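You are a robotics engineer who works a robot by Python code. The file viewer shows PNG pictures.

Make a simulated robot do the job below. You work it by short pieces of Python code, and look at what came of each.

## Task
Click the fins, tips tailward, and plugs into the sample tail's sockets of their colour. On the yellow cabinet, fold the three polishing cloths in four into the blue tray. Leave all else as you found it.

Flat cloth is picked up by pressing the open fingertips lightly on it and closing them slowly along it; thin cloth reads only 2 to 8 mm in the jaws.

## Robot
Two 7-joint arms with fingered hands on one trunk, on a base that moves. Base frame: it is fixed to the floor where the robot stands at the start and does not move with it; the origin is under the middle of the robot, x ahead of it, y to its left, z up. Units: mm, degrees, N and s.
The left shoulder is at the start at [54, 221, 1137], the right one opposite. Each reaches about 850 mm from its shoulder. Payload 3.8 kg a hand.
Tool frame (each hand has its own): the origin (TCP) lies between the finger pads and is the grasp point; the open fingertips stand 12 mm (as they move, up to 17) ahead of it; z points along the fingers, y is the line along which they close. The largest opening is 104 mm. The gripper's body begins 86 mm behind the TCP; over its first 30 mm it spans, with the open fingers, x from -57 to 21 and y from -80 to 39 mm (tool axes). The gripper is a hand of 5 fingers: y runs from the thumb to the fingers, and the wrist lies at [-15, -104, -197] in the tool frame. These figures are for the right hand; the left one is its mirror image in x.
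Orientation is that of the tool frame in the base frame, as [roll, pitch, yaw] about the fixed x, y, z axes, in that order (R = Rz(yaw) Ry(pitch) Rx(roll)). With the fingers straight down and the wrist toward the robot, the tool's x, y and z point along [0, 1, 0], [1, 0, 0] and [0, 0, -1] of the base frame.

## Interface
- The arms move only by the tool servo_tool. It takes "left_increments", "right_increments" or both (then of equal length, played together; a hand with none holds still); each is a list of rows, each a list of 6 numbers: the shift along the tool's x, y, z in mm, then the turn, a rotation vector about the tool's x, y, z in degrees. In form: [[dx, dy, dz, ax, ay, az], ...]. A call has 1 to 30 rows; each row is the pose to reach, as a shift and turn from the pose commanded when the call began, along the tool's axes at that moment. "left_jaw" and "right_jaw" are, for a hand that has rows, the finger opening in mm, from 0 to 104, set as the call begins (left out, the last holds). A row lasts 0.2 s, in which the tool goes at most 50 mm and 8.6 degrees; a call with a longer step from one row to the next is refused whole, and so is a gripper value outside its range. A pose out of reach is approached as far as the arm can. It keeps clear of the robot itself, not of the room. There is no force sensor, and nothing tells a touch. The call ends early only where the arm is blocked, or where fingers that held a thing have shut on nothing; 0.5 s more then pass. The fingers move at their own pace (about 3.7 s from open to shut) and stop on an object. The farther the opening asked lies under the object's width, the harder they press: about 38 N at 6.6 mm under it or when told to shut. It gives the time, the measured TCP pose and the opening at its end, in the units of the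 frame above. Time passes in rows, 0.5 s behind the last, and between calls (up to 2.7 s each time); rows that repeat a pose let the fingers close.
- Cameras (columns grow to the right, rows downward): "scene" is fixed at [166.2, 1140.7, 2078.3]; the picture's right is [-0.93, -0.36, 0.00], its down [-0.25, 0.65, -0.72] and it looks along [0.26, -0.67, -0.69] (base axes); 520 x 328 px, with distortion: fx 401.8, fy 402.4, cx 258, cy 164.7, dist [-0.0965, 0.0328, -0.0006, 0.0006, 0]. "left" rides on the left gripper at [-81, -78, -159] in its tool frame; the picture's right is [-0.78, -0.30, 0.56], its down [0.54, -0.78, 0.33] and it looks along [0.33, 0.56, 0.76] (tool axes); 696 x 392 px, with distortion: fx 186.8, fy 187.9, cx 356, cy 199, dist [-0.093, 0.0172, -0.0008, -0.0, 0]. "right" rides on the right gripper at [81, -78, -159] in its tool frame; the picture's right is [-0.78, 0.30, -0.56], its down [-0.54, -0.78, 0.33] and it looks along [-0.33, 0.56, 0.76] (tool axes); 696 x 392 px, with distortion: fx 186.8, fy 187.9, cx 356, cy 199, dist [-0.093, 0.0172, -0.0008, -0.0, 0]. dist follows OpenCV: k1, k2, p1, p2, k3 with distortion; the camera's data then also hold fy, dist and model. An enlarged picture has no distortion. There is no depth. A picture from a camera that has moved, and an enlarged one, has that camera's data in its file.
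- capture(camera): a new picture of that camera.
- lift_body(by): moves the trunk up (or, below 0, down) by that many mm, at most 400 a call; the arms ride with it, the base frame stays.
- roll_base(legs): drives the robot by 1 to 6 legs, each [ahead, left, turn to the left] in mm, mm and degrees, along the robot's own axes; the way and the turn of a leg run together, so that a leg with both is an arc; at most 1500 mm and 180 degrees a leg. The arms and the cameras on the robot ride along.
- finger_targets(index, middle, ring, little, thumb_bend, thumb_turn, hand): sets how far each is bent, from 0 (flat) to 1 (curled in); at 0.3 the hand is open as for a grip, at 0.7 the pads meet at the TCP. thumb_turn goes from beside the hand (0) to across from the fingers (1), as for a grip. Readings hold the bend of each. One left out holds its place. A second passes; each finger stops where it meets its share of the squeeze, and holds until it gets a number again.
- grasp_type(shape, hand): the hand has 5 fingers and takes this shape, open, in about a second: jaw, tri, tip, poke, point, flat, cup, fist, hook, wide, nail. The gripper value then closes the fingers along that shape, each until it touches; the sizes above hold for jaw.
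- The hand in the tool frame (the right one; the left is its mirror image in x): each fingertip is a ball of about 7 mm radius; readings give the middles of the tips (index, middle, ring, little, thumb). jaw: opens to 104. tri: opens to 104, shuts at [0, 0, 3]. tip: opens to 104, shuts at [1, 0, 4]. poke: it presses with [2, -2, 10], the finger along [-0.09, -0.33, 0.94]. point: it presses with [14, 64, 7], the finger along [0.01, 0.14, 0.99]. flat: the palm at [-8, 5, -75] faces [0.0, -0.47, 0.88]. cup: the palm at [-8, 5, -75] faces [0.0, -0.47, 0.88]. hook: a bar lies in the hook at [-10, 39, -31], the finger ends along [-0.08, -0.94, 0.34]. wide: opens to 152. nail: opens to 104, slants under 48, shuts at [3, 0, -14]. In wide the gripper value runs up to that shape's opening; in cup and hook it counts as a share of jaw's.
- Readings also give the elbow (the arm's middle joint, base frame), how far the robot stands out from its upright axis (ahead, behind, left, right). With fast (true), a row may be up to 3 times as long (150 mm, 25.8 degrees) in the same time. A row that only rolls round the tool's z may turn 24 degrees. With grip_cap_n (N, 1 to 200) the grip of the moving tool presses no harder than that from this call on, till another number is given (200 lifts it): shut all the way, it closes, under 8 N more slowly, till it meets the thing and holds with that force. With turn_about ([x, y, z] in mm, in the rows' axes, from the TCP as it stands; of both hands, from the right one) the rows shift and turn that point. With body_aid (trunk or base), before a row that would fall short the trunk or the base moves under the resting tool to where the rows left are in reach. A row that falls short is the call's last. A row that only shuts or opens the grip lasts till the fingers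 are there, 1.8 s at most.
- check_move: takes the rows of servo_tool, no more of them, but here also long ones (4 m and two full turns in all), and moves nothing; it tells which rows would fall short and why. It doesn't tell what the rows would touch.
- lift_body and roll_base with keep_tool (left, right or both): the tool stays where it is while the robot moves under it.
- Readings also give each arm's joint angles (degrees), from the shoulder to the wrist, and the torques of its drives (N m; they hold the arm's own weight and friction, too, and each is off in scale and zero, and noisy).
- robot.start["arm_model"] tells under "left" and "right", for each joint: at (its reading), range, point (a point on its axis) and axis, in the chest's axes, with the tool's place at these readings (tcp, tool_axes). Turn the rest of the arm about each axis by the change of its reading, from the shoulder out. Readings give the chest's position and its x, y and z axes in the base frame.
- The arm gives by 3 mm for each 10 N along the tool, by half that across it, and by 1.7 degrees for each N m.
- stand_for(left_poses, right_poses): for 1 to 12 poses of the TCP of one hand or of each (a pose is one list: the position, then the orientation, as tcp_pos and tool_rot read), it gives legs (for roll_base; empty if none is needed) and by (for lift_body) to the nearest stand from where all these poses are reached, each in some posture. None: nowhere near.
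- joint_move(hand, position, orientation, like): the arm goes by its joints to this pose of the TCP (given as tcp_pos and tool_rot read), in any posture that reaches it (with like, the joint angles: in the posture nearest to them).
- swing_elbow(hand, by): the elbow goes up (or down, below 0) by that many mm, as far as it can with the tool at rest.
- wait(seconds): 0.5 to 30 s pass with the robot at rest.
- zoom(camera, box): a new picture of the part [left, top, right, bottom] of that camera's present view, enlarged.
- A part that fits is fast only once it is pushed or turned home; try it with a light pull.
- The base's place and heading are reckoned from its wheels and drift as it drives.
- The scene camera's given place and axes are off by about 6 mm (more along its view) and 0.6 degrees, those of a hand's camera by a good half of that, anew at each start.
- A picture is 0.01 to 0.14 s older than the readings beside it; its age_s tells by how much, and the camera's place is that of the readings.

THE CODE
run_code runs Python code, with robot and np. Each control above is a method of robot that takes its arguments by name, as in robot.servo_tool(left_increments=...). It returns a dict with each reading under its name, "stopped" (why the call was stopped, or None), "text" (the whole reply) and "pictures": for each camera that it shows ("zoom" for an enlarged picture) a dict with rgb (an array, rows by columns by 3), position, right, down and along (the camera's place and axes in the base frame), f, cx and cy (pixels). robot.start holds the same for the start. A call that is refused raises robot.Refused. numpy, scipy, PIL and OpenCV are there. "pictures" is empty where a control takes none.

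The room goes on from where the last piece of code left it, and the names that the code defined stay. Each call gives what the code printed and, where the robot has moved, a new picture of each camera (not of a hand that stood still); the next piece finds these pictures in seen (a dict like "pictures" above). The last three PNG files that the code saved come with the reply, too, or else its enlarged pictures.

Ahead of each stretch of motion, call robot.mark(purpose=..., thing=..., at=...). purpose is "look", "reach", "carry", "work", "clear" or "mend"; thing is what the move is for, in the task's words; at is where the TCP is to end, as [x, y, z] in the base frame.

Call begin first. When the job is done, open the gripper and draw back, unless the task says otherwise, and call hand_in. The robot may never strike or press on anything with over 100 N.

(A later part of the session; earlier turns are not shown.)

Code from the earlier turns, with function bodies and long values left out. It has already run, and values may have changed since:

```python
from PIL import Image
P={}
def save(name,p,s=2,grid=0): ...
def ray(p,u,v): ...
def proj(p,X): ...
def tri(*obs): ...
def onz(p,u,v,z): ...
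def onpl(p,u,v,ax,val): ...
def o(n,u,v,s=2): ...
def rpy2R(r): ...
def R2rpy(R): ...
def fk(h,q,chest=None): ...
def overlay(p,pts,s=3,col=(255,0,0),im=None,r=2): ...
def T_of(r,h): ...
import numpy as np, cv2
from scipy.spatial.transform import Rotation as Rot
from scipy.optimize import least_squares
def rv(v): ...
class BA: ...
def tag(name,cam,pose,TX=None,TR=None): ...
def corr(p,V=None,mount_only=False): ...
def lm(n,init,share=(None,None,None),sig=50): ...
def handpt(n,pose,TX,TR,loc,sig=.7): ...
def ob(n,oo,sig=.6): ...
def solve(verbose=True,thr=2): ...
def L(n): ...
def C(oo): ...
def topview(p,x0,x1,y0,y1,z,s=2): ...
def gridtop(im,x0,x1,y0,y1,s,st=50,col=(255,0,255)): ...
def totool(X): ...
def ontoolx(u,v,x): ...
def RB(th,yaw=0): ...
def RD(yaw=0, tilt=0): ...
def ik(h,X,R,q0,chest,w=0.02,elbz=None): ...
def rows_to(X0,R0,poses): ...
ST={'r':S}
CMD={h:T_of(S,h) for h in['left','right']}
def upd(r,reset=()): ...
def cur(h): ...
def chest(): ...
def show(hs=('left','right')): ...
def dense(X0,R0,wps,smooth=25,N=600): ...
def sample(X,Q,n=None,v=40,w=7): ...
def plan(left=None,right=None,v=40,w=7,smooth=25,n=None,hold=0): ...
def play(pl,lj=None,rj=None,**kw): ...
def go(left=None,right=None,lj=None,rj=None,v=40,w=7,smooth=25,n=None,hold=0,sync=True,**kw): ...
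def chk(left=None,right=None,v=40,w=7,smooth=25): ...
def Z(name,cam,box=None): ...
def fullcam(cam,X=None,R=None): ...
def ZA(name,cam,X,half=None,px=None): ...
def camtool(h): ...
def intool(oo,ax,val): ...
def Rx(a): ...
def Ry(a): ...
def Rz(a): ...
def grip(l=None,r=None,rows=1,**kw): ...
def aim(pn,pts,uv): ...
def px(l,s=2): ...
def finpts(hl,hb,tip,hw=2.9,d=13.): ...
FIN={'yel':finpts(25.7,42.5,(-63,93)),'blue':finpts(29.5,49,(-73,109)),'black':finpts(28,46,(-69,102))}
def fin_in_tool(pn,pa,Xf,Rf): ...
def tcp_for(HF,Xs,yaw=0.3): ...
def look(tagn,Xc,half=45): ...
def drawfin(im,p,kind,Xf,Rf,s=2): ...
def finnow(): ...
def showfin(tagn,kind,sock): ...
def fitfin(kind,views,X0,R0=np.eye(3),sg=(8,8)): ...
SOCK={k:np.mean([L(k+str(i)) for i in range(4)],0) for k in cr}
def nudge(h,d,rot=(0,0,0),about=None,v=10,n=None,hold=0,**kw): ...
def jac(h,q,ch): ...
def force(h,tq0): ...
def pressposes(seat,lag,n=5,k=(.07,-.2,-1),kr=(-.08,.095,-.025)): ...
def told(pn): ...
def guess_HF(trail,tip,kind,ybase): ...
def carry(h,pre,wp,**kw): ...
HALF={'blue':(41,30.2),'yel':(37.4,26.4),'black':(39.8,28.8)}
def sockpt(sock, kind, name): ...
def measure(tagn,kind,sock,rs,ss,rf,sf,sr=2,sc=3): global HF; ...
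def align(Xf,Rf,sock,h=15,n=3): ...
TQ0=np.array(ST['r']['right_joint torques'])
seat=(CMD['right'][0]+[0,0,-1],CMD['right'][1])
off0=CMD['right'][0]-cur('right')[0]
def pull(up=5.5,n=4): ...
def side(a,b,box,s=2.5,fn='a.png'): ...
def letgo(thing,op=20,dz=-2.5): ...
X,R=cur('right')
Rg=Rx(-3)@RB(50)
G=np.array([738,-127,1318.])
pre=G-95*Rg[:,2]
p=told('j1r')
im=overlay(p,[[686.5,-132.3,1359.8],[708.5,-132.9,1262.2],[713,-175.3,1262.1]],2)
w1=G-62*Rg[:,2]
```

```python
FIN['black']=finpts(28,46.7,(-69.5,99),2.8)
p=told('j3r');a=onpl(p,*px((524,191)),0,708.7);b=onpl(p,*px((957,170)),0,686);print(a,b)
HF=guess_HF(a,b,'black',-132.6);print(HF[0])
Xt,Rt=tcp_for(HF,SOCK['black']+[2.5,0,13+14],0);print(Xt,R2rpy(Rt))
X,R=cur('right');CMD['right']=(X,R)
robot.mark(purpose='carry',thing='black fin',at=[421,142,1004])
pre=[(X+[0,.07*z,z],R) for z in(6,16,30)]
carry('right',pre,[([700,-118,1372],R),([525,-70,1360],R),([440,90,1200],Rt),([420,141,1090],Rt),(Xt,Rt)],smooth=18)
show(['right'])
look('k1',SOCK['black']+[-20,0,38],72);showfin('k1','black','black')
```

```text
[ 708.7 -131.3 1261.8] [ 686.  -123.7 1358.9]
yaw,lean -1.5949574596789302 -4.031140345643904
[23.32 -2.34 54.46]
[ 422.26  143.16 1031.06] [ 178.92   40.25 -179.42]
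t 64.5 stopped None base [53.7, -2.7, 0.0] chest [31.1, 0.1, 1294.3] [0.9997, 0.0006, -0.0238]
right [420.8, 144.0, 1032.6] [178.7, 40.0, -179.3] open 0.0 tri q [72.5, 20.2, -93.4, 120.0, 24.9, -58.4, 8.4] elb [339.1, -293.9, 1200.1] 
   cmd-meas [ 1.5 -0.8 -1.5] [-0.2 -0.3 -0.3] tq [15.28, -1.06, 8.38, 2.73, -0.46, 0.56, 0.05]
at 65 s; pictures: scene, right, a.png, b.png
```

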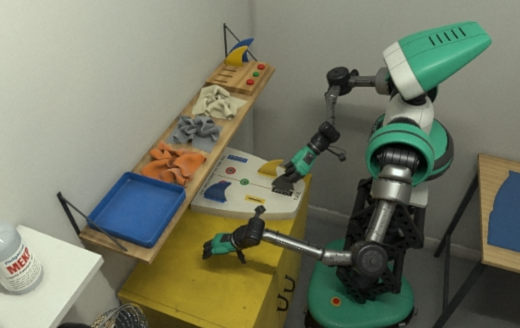

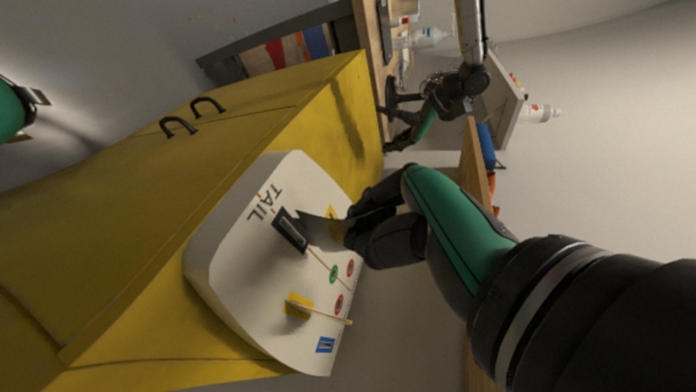

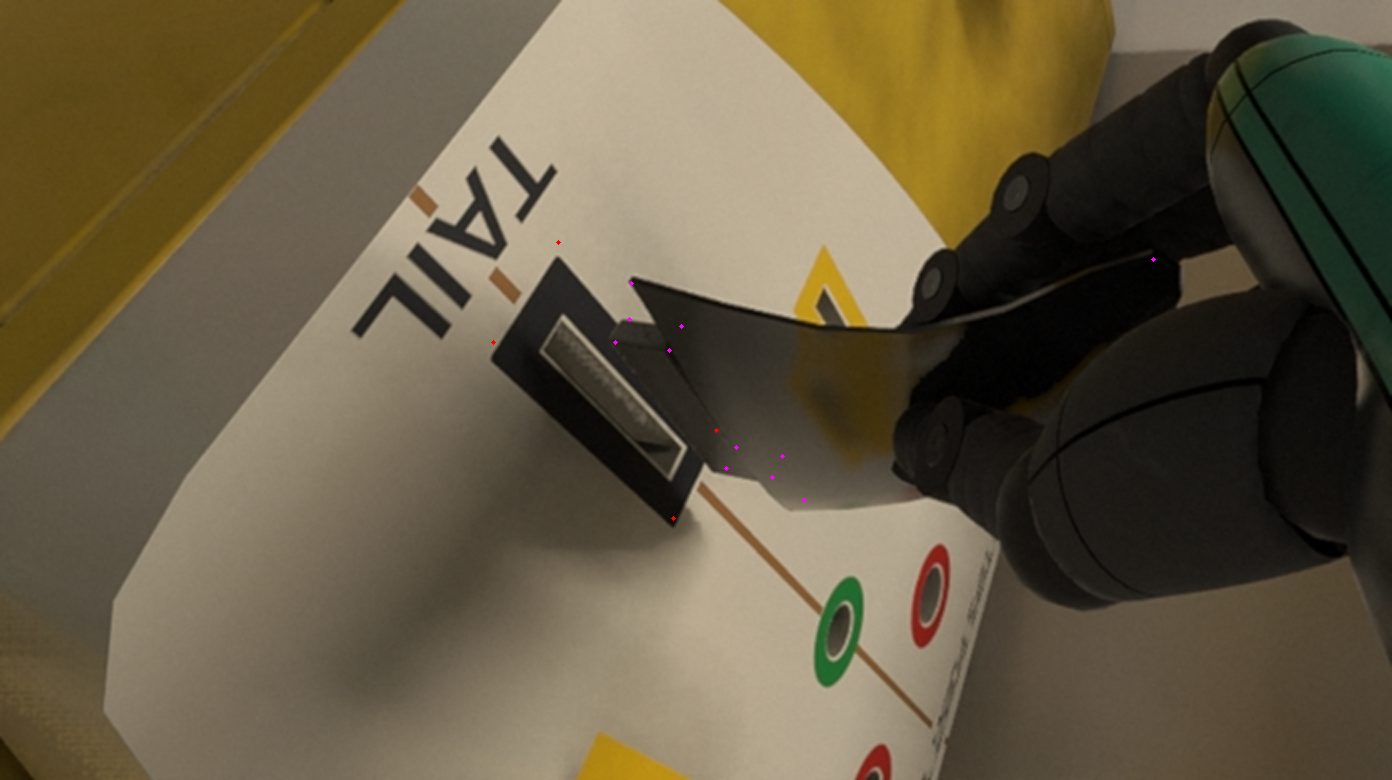

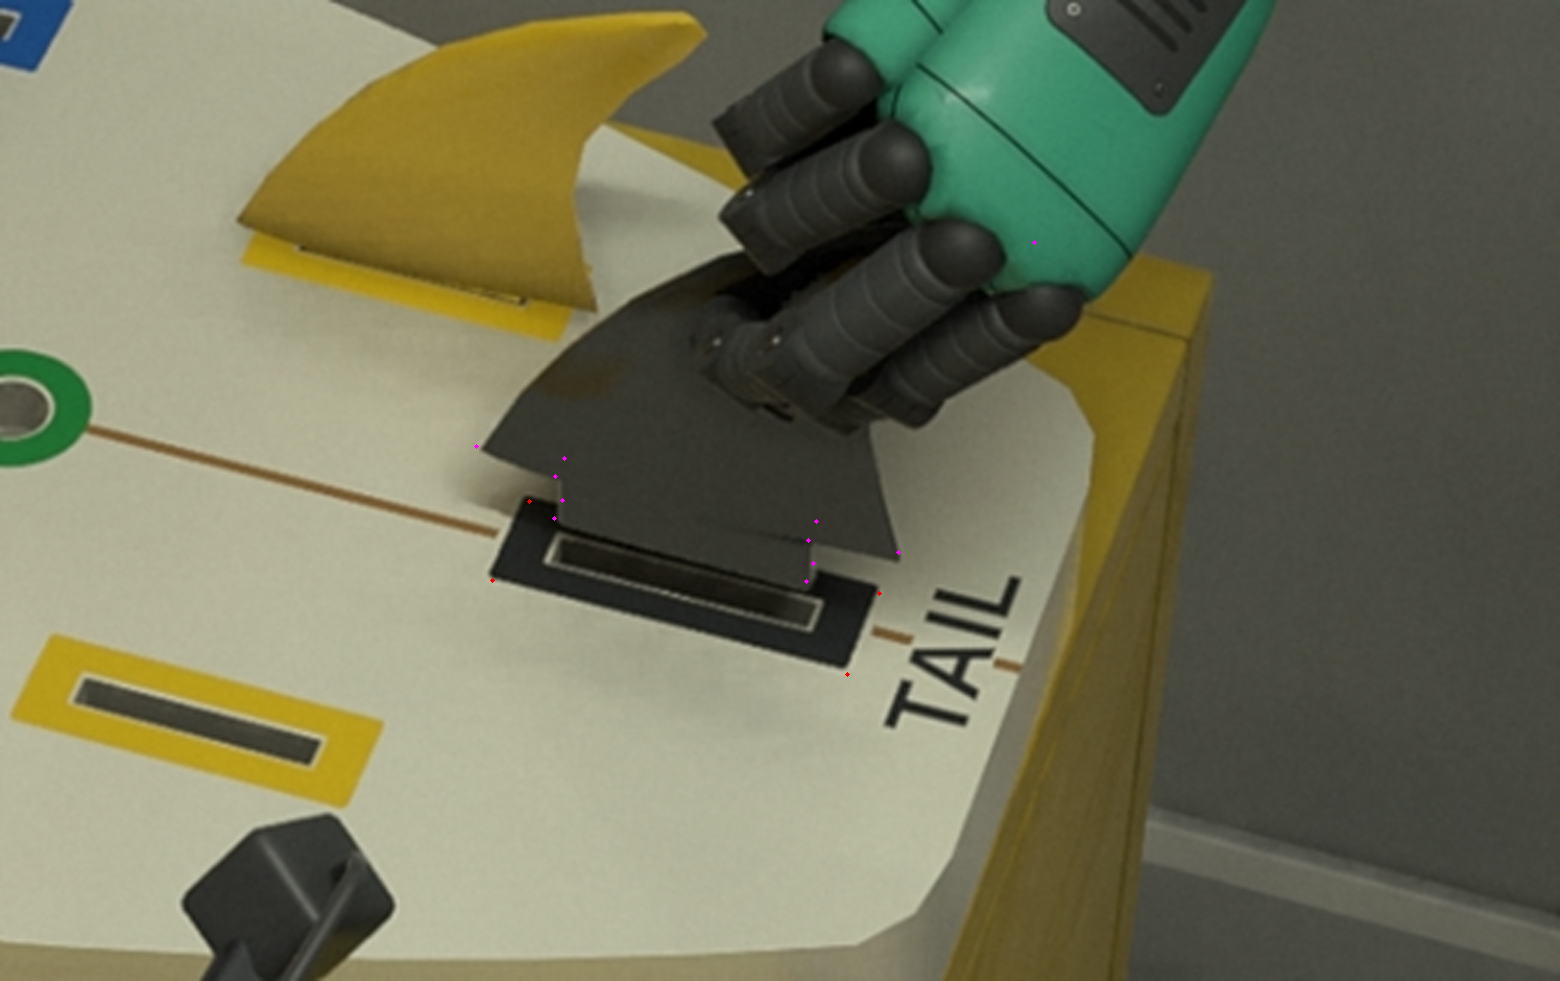

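```python
SOCK0={k:v.copy() for k,v in SOCK.items()}
for k in['redL','redR','green']: SOCK0[k]=L(k).copy()
BD={'p':np.zeros(3)};BC=np.array([550,142,0.])
def setboard(p):
    BD['p']=np.array(p)
    for k in SOCK0: SOCK[k]=Rz(p[2])@(SOCK0[k]-BC)+BC+[p[0],p[1],0]
def sockpt(sock,kind,name):
    if name=='c': return SOCK[sock]
    hx=HALF[kind][0 if name[0]=='F' else 1];hy=12.35 if name[0]=='F' else 3.9
    return SOCK[sock]+Rz(BD['p'][2])@np.array([hx if name[1]=='f' else -hx,hy if name[2]=='L' else -hy,0])
HALF['blue']=(41.4,30.4)
KIND={'blueL':'blue','blueR':'blue','yelL':'yel','yelR':'yel','black':'black'}
def fitboard(pn,d,s):
    p=corr(pn)
    def f(x):
        setboard(x);return np.concatenate([proj(p,sockpt(k[0],KIND.get(k[0]),k[1]))-px(uv,s) for k,uv in d.items()])
    r=least_squares(f,BD['p']);setboard(r.x);print('board',r.x,np.abs(r.fun).max())
ss=dict(FfL=(488,576),FfR=(526,496),FrR=(879,587),FrL=(846,669),SfL=(549,561),SfR=(560,536),SrR=(819,601),SrL=(810,628))
fitboard('k1s',{**{('black',k):v for k,v in ss.items()},('yelL','FfL'):(10,718),('yelL','FfR'):(52,633),('yelL','FrR'):(385,721),('yelL','FrL'):(346,808),('yelR','FfL'):(240,264),('yelR','FrL'):(558,343),('blueR','FrL'):(36,73)},3)
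def align(Xf,Rf,sock,h=15,n=3,extra=(0,0,0)):
    rot=Rot.from_matrix(Rz(BD['p'][2])@Rf.T).as_rotvec(degrees=True);d=SOCK[sock]+[0,0,h]-Xf+extra
    Xn=finnow()[0];m0,R0=cur('right');exp=Xn+rv(rot)@(m0-Xn)+d
    nudge('right',d,rot,Xn+CMD['right'][0]-m0,n=n);print('pos err',cur('right')[0]-exp,'rot err',Rot.from_matrix(cur('right')[1]@(rv(rot)@R0).T).as_rotvec(degrees=True))
Xf,Rf=measure('k1','black','black',dict(FrL=(558,256),FrR=(490,359),FfR=(674,527),SrL=(563,318),SrR=(542,350),SfR=(670,476),SfL=(684,447)),ss,
 dict(rLb=(623,319),rRb=(610,341),fRb=(711,471),fRt=(759,482),trail=(633,279),nose=(789,510),tip=(1150,252)),dict(fLt=(558,478),fLb=(557,522),rLb=(808,590),rLt=(809,546),rRb=(816,571),nose=(481,450),trail=(899,561)))
```

```text
board [ 0.82 -0.26  0.52] 1.0025960077752245
(array([-0.06, -0.03, -0.08, -0.36,  1.36, -0.54]), np.float64(0.9258053177717329)) (array([-0.  , -0.  , -0.01,  0.1 , -0.31, -0.26]), np.float64(0.7874716598211648))
rLb [-28.8   5.8  14. ] [0.1, 0.1]
rRb [-29.    0.3  14.2] [0.1, 0.1]
trail [-47.4   4.   28.2] [0.2, 0.2]
nose [46.3  0.3 24.8] [0.1, 0.1]
fit res [-0.3 -0.4 -0.7 -0.2  1.6  1.9  0.7  0.8 -1.1  0.1  0.2 -0.5  1.5  0.7  0.4  1.7  1.   0.6 -0.3 -0.  -0.1  1.1 -0.1  0.3  0.   0.1 -0.2  0.1]
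offset [-0.54  2.21 26.26] rot [-0.43  1.47 -1.85]
at 65 s; pictures: none, as the robot has not moved
```

```python
align(Xf,Rf,'black',extra=(-.5,0,0));show(['right']);TQ0=np.array(ST['r']['right_joint torques'])
look('k2',SOCK['black']+[-5,0,5],38);save('a',P['k2r'],2);save('b',P['k2s'],3)
```

```text
pos err [-0.58 -0.12  0.12] rot err [ 0.22 -0.11 -0.15]
t 65.5 stopped None base [53.7, -2.7, 0.0] chest [31.1, -0.0, 1294.2] [0.9997, 0.0006, -0.0239]
right [418.8, 140.5, 1021.0] [177.9, 41.6, -177.6] open 0.0 tri q [71.1, 22.1, -95.0, 120.7, 21.4, -55.1, 7.4] elb [334.0, -304.0, 1193.0] 
   cmd-meas [ 2.  -0.7 -1.7] [-0.4 -0.1 -0.1] tq [14.83, -0.32, 8.49, 3.17, -0.58, 0.49, 0.1]
at 65 s; pictures: scene, right, a.png, b.png
```

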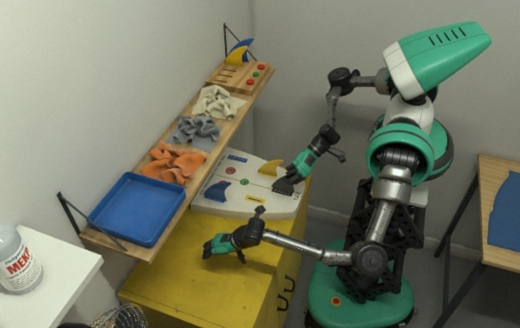

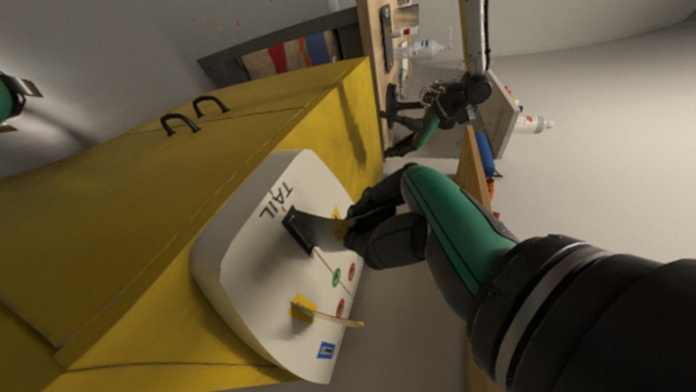

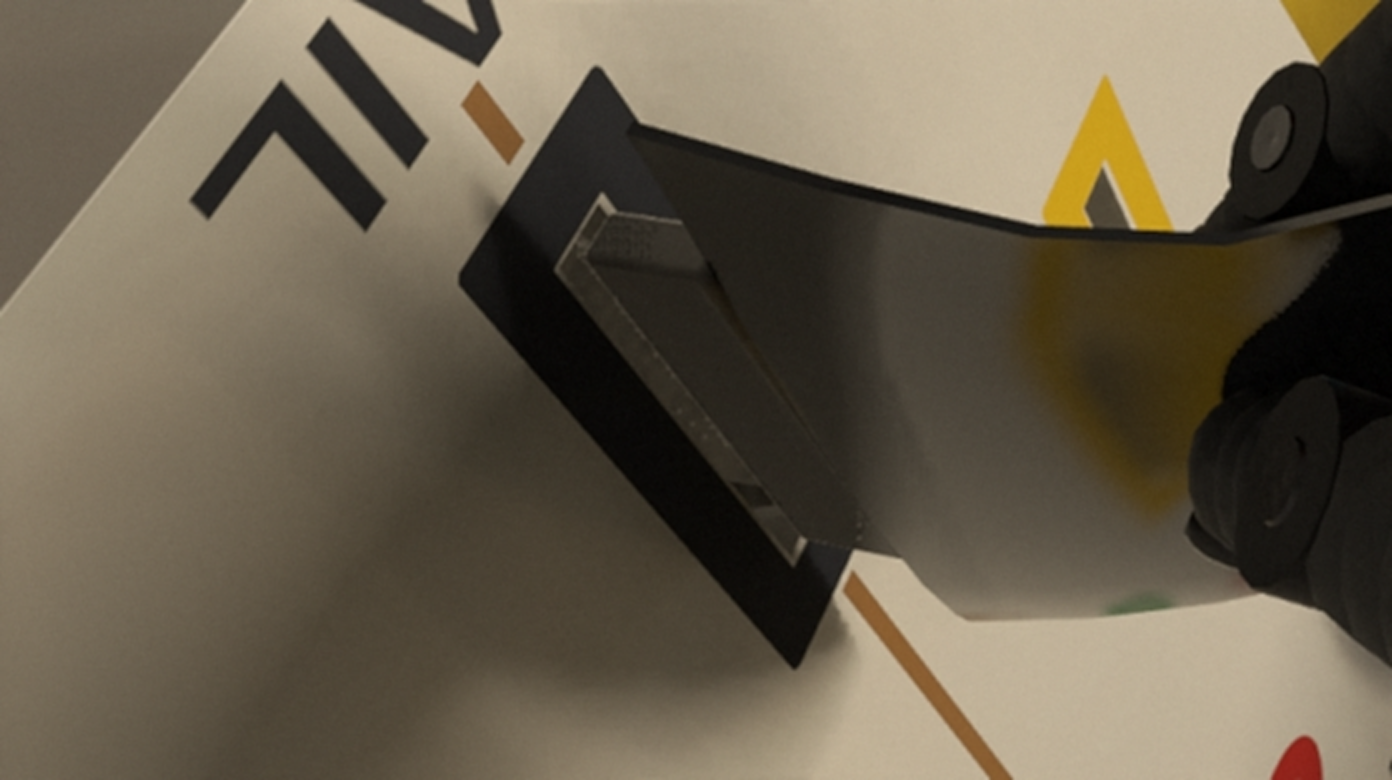

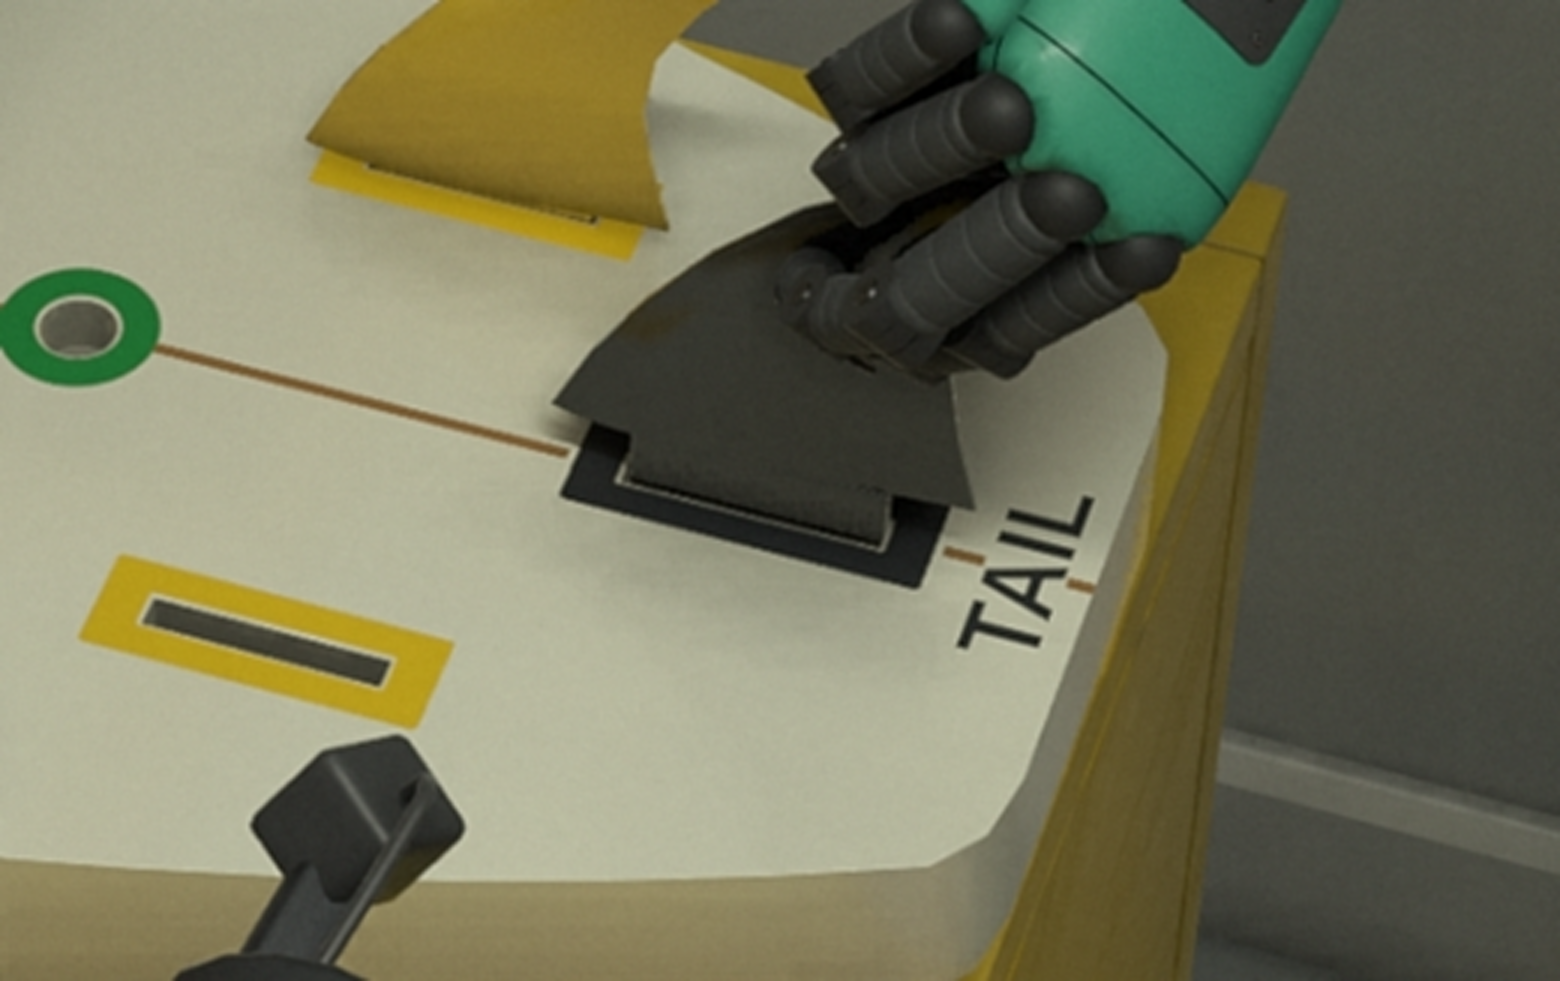

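```python
def insert(tagn,sock,thing,d=(0,0,0),rot=(0,0,0),lag=20,k=(.08,-.18,-1),kr=(-.06,.09,-.01)):
    global seat,off0
    X,R=CMD['right'];m0=cur('right')[0];X=X+d;R=rv(np.array(rot,float))@R
    robot.mark(purpose='work',thing=thing,at=[float(a) for a in (m0-[0,0,15]).round()])
    play({'right':[(X+[0,0,z],R) for z in(-.5,-3,-8,-13.5)]});F=force('right',TQ0);print('in:',cur('right')[0]-m0,F)
    if np.linalg.norm(F[:3])>6 or (m0-cur('right')[0])[2]<11: print('not free');return False
    seat=(CMD['right'][0]+[0,0,-1.5],CMD['right'][1]);off0=CMD['right'][0]-cur('right')[0];m0=cur('right')
    play({'right':pressposes(seat,lag,5,k,kr)});print('press:',cur('right')[0]-m0[0],Rot.from_matrix(cur('right')[1]@m0[1].T).as_rotvec(degrees=True),force('right',TQ0))
    look(tagn+'p',SOCK[sock]+[-5,0,5],38);return True
if insert('k3','black','black fin',(.9,0,0)):
    pull(5.5);look('k4',SOCK['black']+[-5,0,5],38);side('k3pr','k4r',[200,10,480,350]);save('b',P['k4s'],2)
```

```text
in: [  0.6   0.  -13.6] [ 0.69  0.21 -0.12  0.05 -0.03 -0.09]
press: [ 0.2  0.  -4.5] [-0.39  0.28  0.37] [ 0.47 -4.92 37.54 -0.46  0.91  0.26]
moved [ 1.4 -0.1  4. ] lag [-1.4  0.1  1.5] F [-1.36 -0.44 -4.45  0.27 -0.39 -0.21]
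at 69 s; pictures: scene, right, a.png, b.png
```

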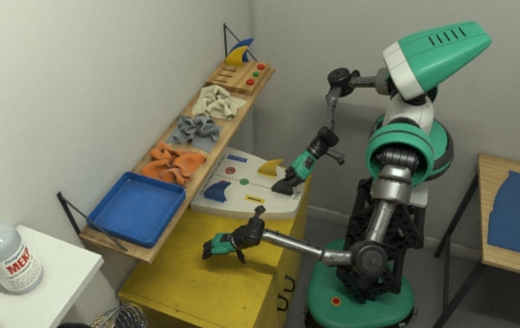

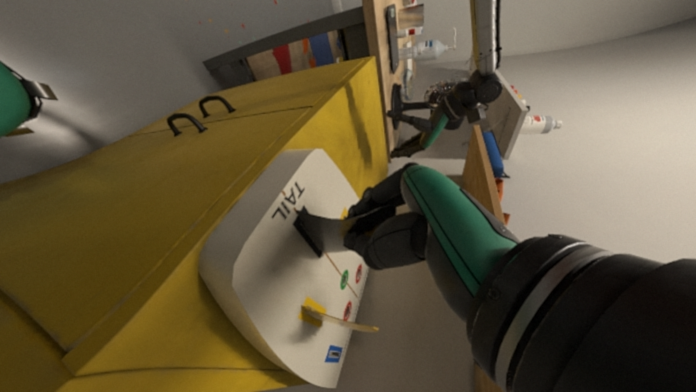

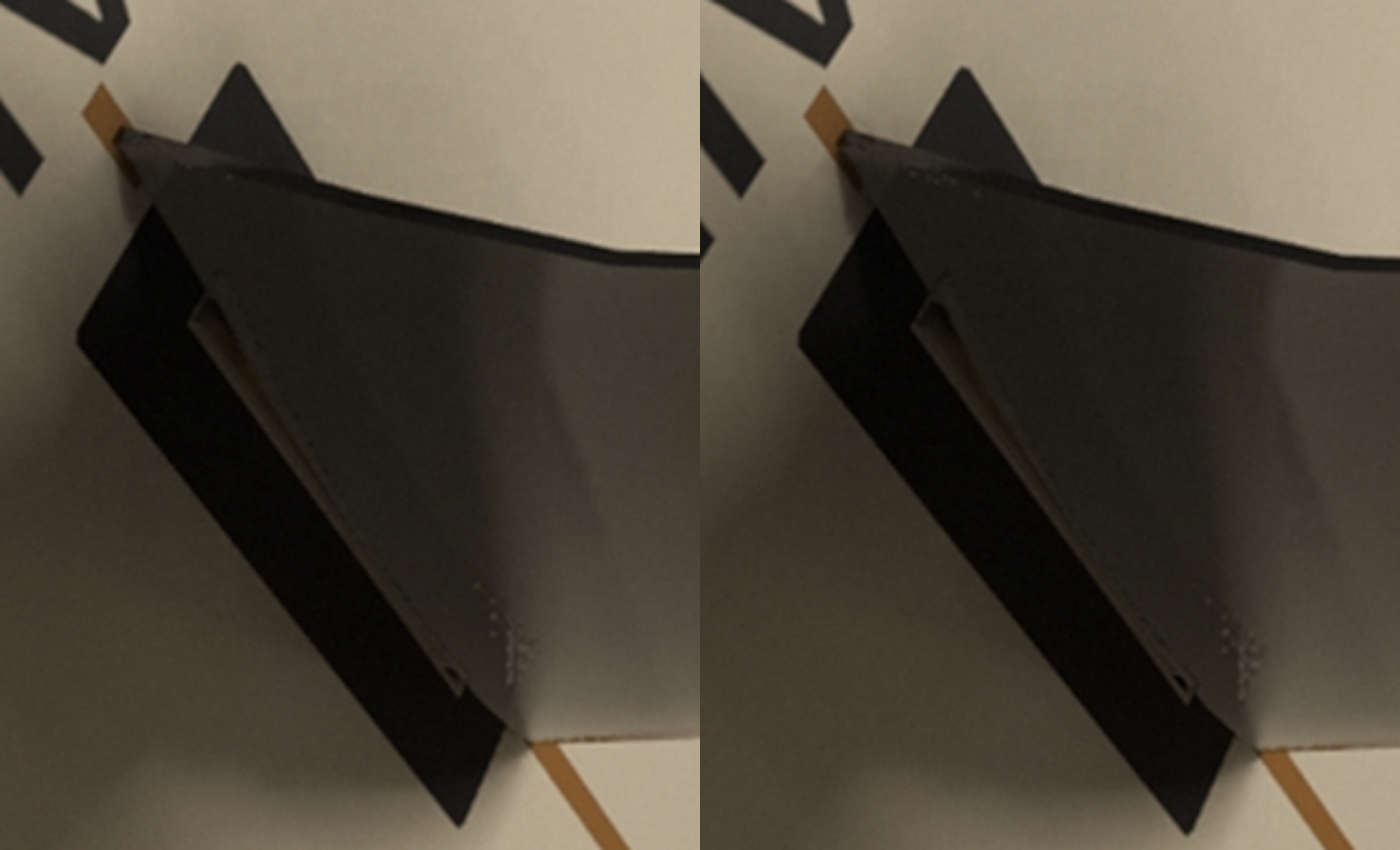

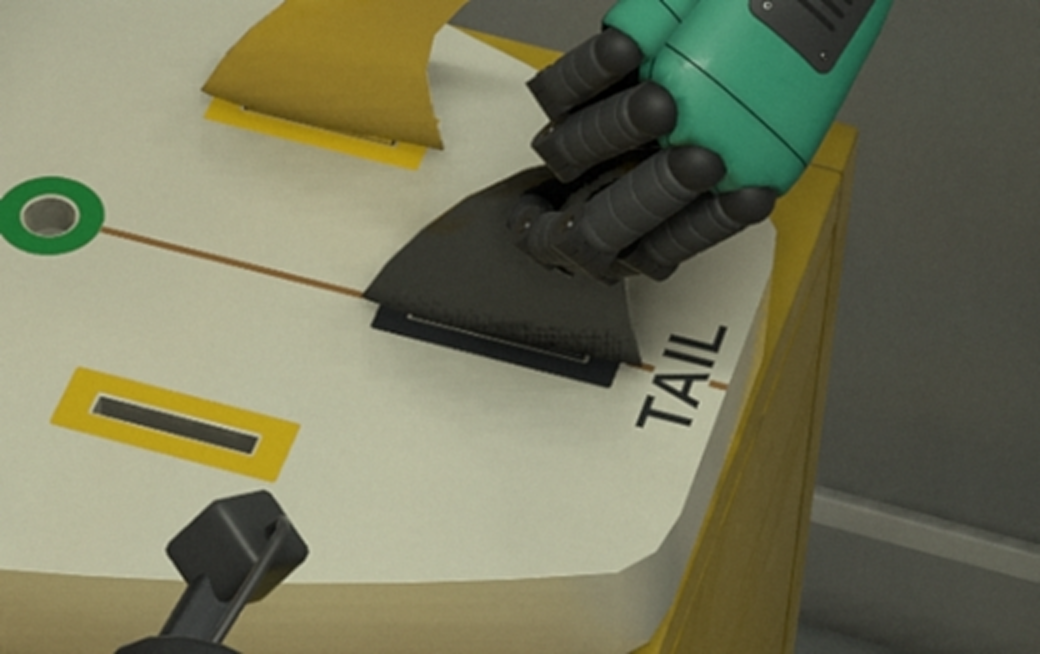

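```python
letgo('black fin')
X,R=cur('right')
robot.mark(purpose='reach',thing='yellow fin',at=[741,-168,1311])
Rg=Rx(-3.5)@RB(54);G=np.array([741,-168.5,1311.]);pre=G-100*Rg[:,2];pre[1]=-171;w1=G-60*Rg[:,2];w1[1]=-171
go(right=[(X-92*R[:,2],R),([420,40,1210],R),([510,-110,1360],Rg),([620,-168,1420],Rg),(pre,Rg)],smooth=18)
print(cur('right')[0])
go(right=[(w1,Rg),(G,Rg)],v=22,smooth=6)
save('a',Z('l2r','right',[250,170,420,330]),2)
grip(r=0);show(['right']);print(ST['r']['right_fingertips'])
save('b',Z('l3r','right',[250,170,420,330]),2)
```

```text
[ 682.5 -172.6 1390. ]
t 77.6 stopped None base [53.7, -2.7, 0.0] chest [30.9, 0.1, 1293.9] [0.9997, 0.0007, -0.024]
right [741.0, -167.8, 1311.8] [-175.4, 36.1, -177.2] open 0.0 tri q [100.4, 24.4, -63.8, 42.7, 97.5, -75.8, -84.6] elb [341.9, -318.3, 1349.8] 
   cmd-meas [ 0.  -0.7 -0.8] [ 0.2  0.2 -0.1] tq [23.28, 0.48, 5.37, 2.1, 0.51, 0.67, 0.05]
[[8.7, 7.3, 3.7], [-8.9, 7.3, 3.7], [-24.3, -6.9, -60.2], [-36.3, -8.2, -65.7], [0.2, -7.3, 3.5]]
at 78 s; pictures: scene, right, a.png, b.png
```

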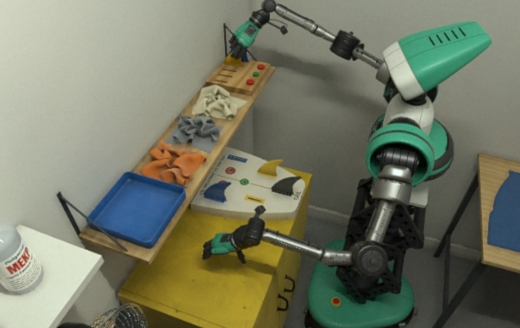

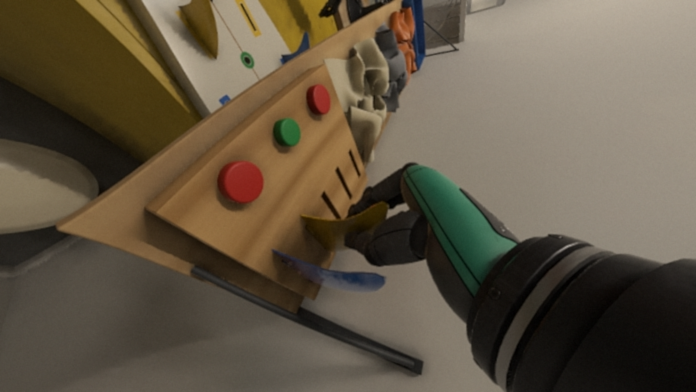

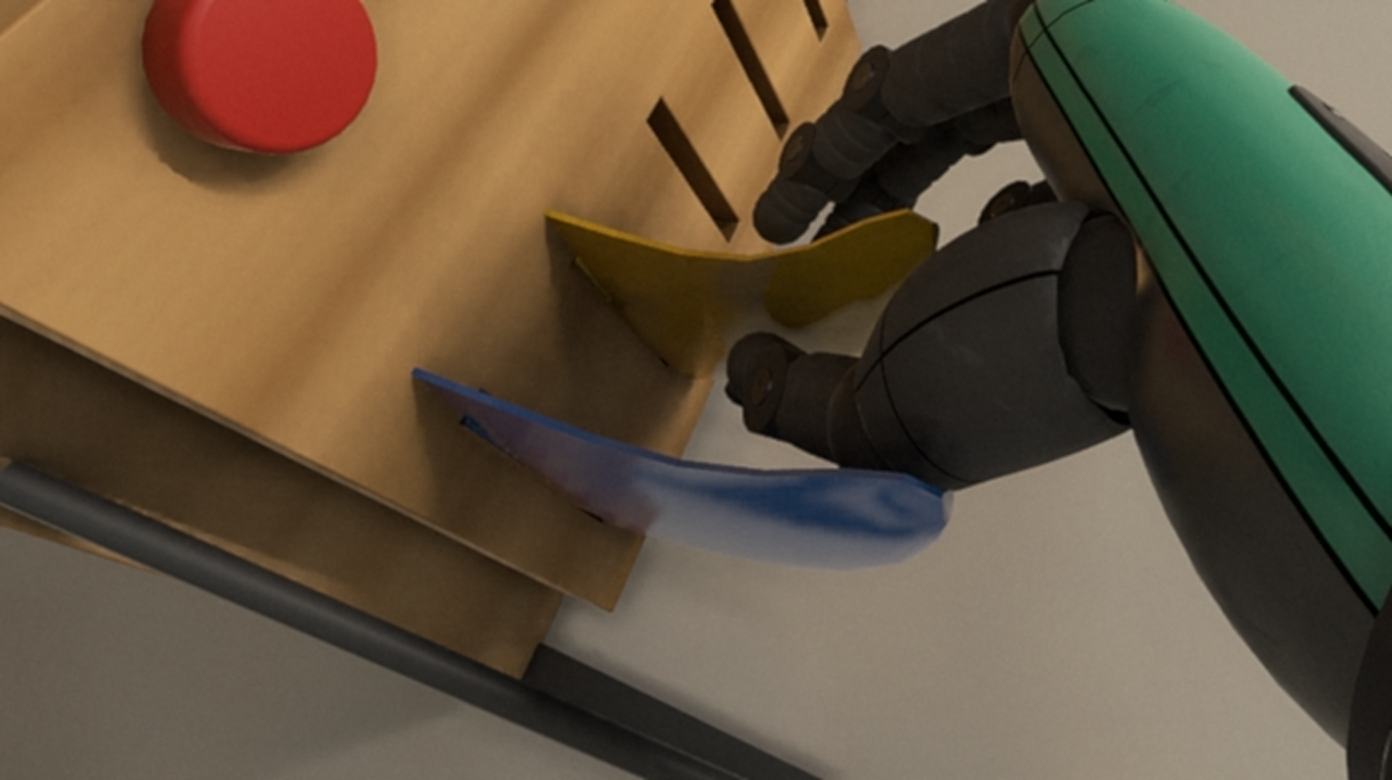

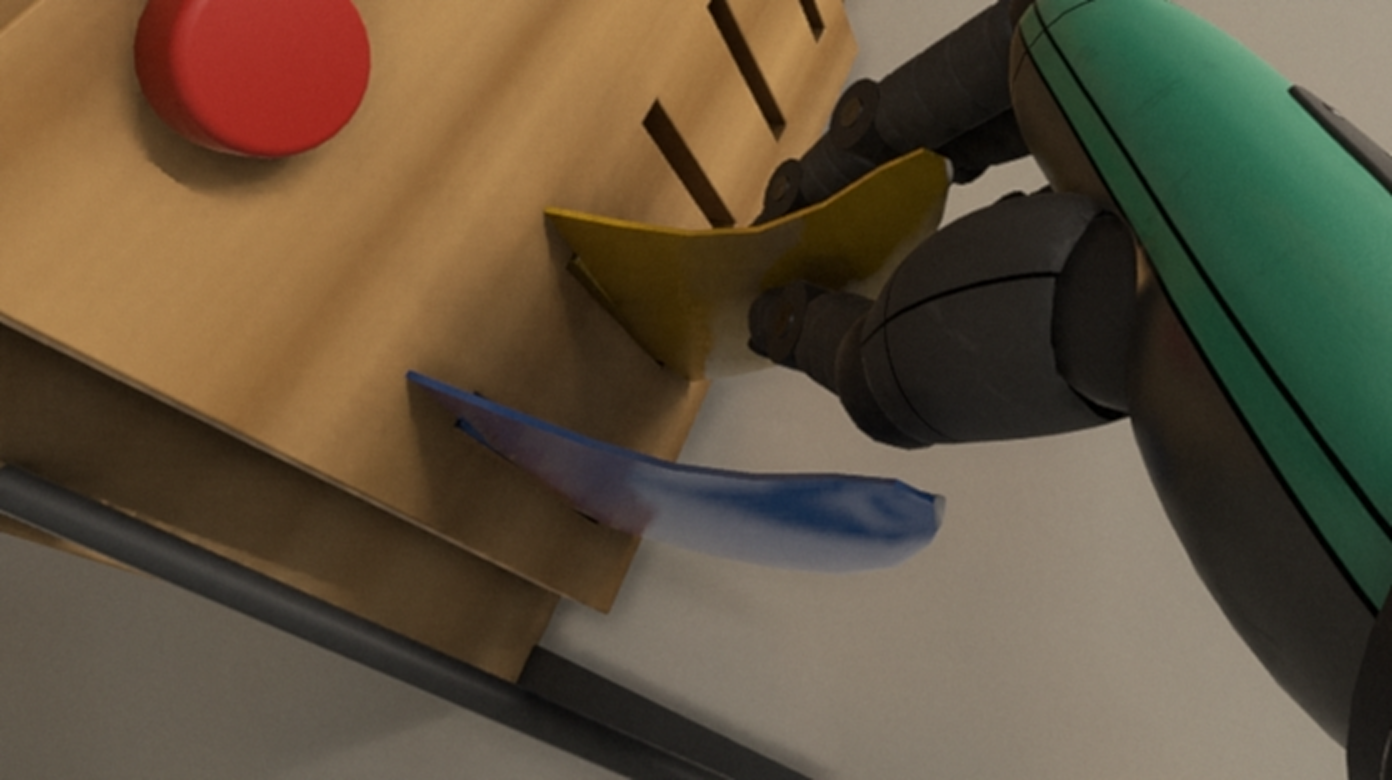

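```python
p=told('l3r');a=onpl(p,*px((546,211)),0,713);b=onpl(p,*px((922,150)),0,691.5);print(a,b)
HF=guess_HF(a,b,'yel',-174.6);print(HF[0])
Xt,Rt=tcp_for(HF,SOCK['yelL']+[2,-1,13+14],1.5);print(Xt,R2rpy(Rt),'cam box at seat',Xt-[0,0,27]+Rt@[85,-83.5,-171.5])
X,R=cur('right');CMD['right']=(X,R)
robot.mark(purpose='carry',thing='yellow fin',at=[507,214,998])
pre=[(X+[0,.12*z,z],R) for z in(6,16,30)]
carry('right',pre,[([700,-155,1366],R),([530,-90,1355],R),([495,130,1190],Rt),([505,211,1085],Rt),(Xt,Rt)],smooth=18)
show(['right'])
look('m1',SOCK['yelL']+[-20,0,38],72);showfin('m1','yel','yelL')
```

```text
[ 713.  -174.  1261.6] [ 691.5 -161.8 1349.8]
yaw,lean -0.8088815931258605 -7.531685699529256
[18.1  -3.55 49.28]
[ 510.25  211.79 1024.98] [175.27  36.11 179.61] cam box at seat [ 344.25  115.58 1080.42]
t 82.5 stopped None base [53.7, -2.7, 0.0] chest [30.9, 0.3, 1295.3] [0.9997, 0.0006, -0.0234]
right [511.7, 213.7, 1026.0] [175.4, 36.2, 179.2] open 0.0 tri q [74.6, 7.2, -90.8, 91.3, 39.3, -43.6, -3.3] elb [351.9, -228.0, 1210.2] 
   cmd-meas [-1.4 -1.9 -1. ] [0.1 0.1 0.5] tq [18.14, -1.0, 9.39, 2.46, -0.29, 0.72, 0.09]
at 82 s; pictures: scene, right, a.png, b.png
```

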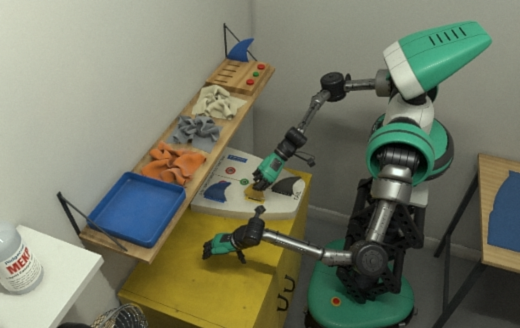

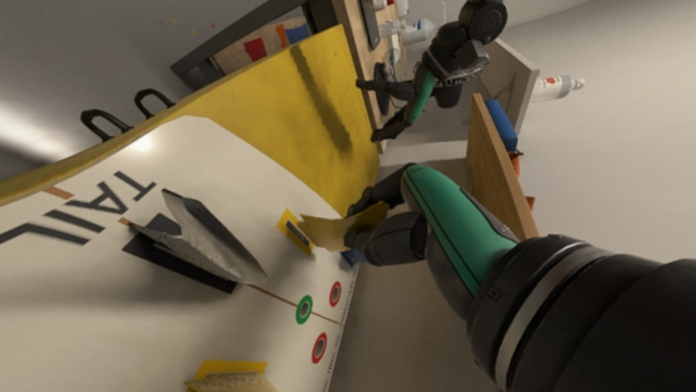

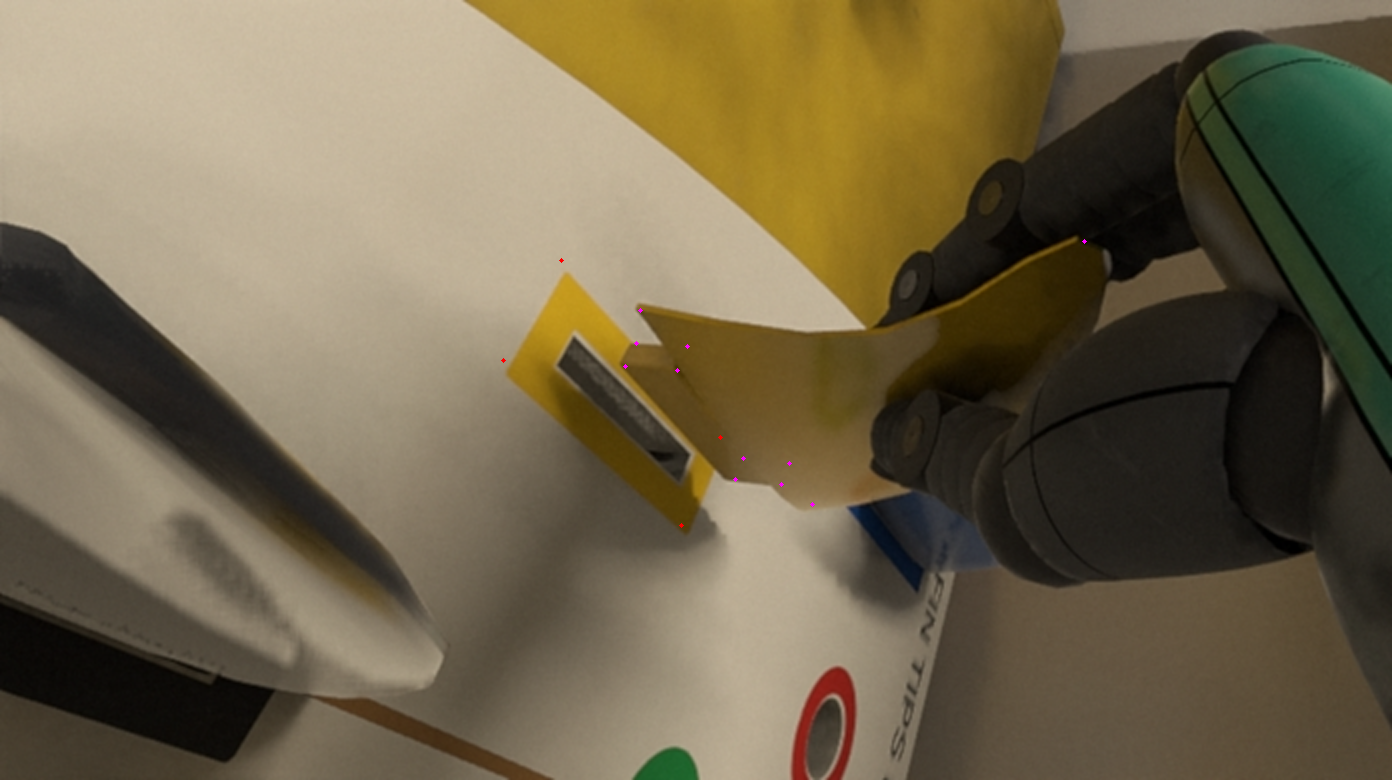

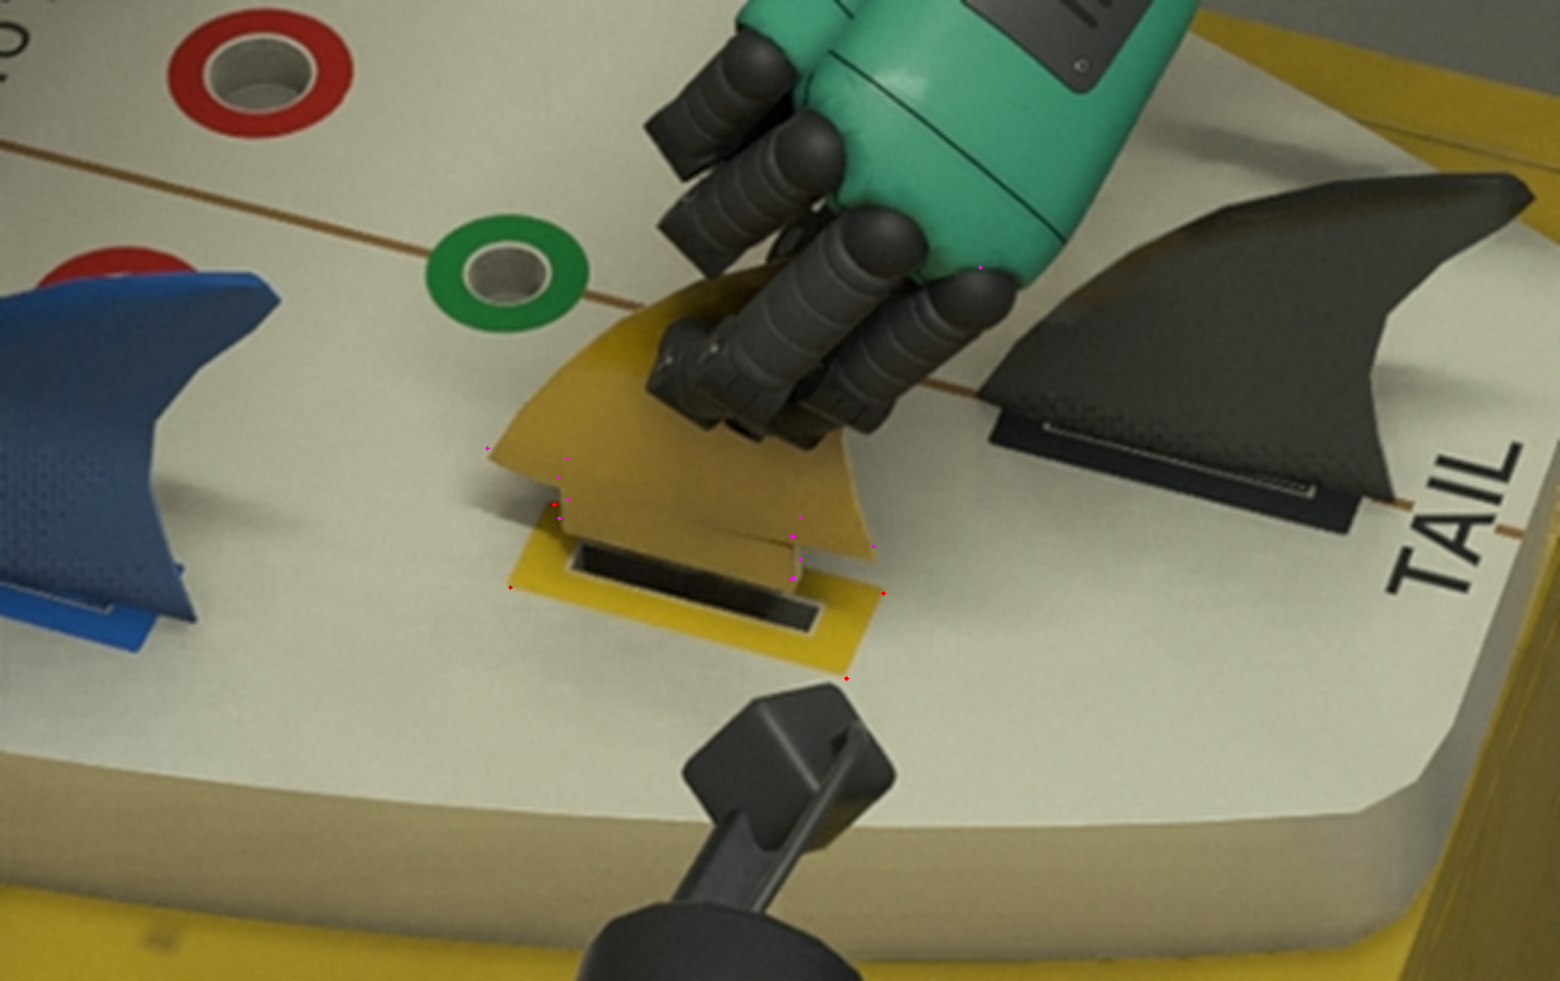

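```python
ss=dict(FfL=(508,585),FrR=(883,588),FrL=(844,675),SfL=(571,569),SfR=(583,544),SrR=(820,605),SrL=(809,631))
fitboard('m1s',{**{('yelL',k):v for k,v in ss.items()},('black','FfL'):(988,441),('black','FrL'):(1346,536),('blueL','FrL'):(136,654),('green','c'):(507,273),('redR','c'):(260,73)},3)
Xf,Rf=measure('m1','yel','yelL',dict(FrL=(566,271),FrR=(506,373),FfR=(686,534),SrL=(576,335),SrR=(558,365),SfR=(679,481),SfL=(690,455)),ss,
 dict(rLb=(631,343),rRb=(620,366),fRb=(724,480),fRt=(773,486),trail=(638,306),nose=(804,511),tip=(1076,238)),dict(fLt=(560,488),fLb=(562,530),rLb=(791,591),rLt=(792,547),rRb=(800,572),nose=(488,458),trail=(873,561)))
assert np.abs(Xf-SOCK['yelL']-[0,0,27]).max()<7
align(Xf,Rf,'yelL');show(['right']);TQ0=np.array(ST['r']['right_joint torques'])
look('m2',SOCK['yelL']+[-5,0,5],38);save('a',P['m2r'],2);save('b',P['m2s'],3)
```

```text
board [ 1.54 -0.17  0.66] 1.1064071119618966
(array([ 0.15,  0.05, -0.18, -1.13,  0.43, -0.96]), np.float64(0.668084519221452)) (array([-0.  , -0.  ,  0.  ,  0.02, -0.02, -0.04]), np.float64(0.3863972459161573))
rLb [-23.1   4.4  12.2] [0.1, 0.1]
rRb [-23.   -1.2  12.2] [0.0, 0.0]
trail [-40.2   2.1  25.7] [0.0, 0.0]
nose [45.5  1.3 25. ] [0.3, 0.3]
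fit res [ 0.1 -0.  -0.3 -0.4  1.6  1.  -0.5  0.5 -0.4  0.6 -0.4 -0.9  0.6  0.3 -0.3  0.4 -0.2  0.1  0.7  0.  -0.2  1.3  0.7 -0.1  0.2  0.3 -0.  -0.2]
offset [ 2.51  1.64 25.13] rot [-0.42  0.45  0.08]
pos err [ 0.3  -0.84 -0.25] rot err [ 0.29  0.14 -0.05]
t 83.4 stopped None base [53.7, -2.7, 0.0] chest [30.8, -0.0, 1295.3] [0.9997, 0.0006, -0.0234]
right [509.1, 210.7, 1015.5] [174.5, 36.5, 179.2] open 0.0 tri q [73.1, 8.2, -91.3, 91.9, 37.2, -42.2, -2.9] elb [348.6, -233.0, 1202.1] 
   cmd-meas [-1.8 -1.1 -0.8] [-0.2 -0.1  0.5] tq [18.25, -1.11, 8.87, 2.32, -0.29, 0.76, 0.08]
at 83 s; pictures: scene, right, a.png, b.png
```

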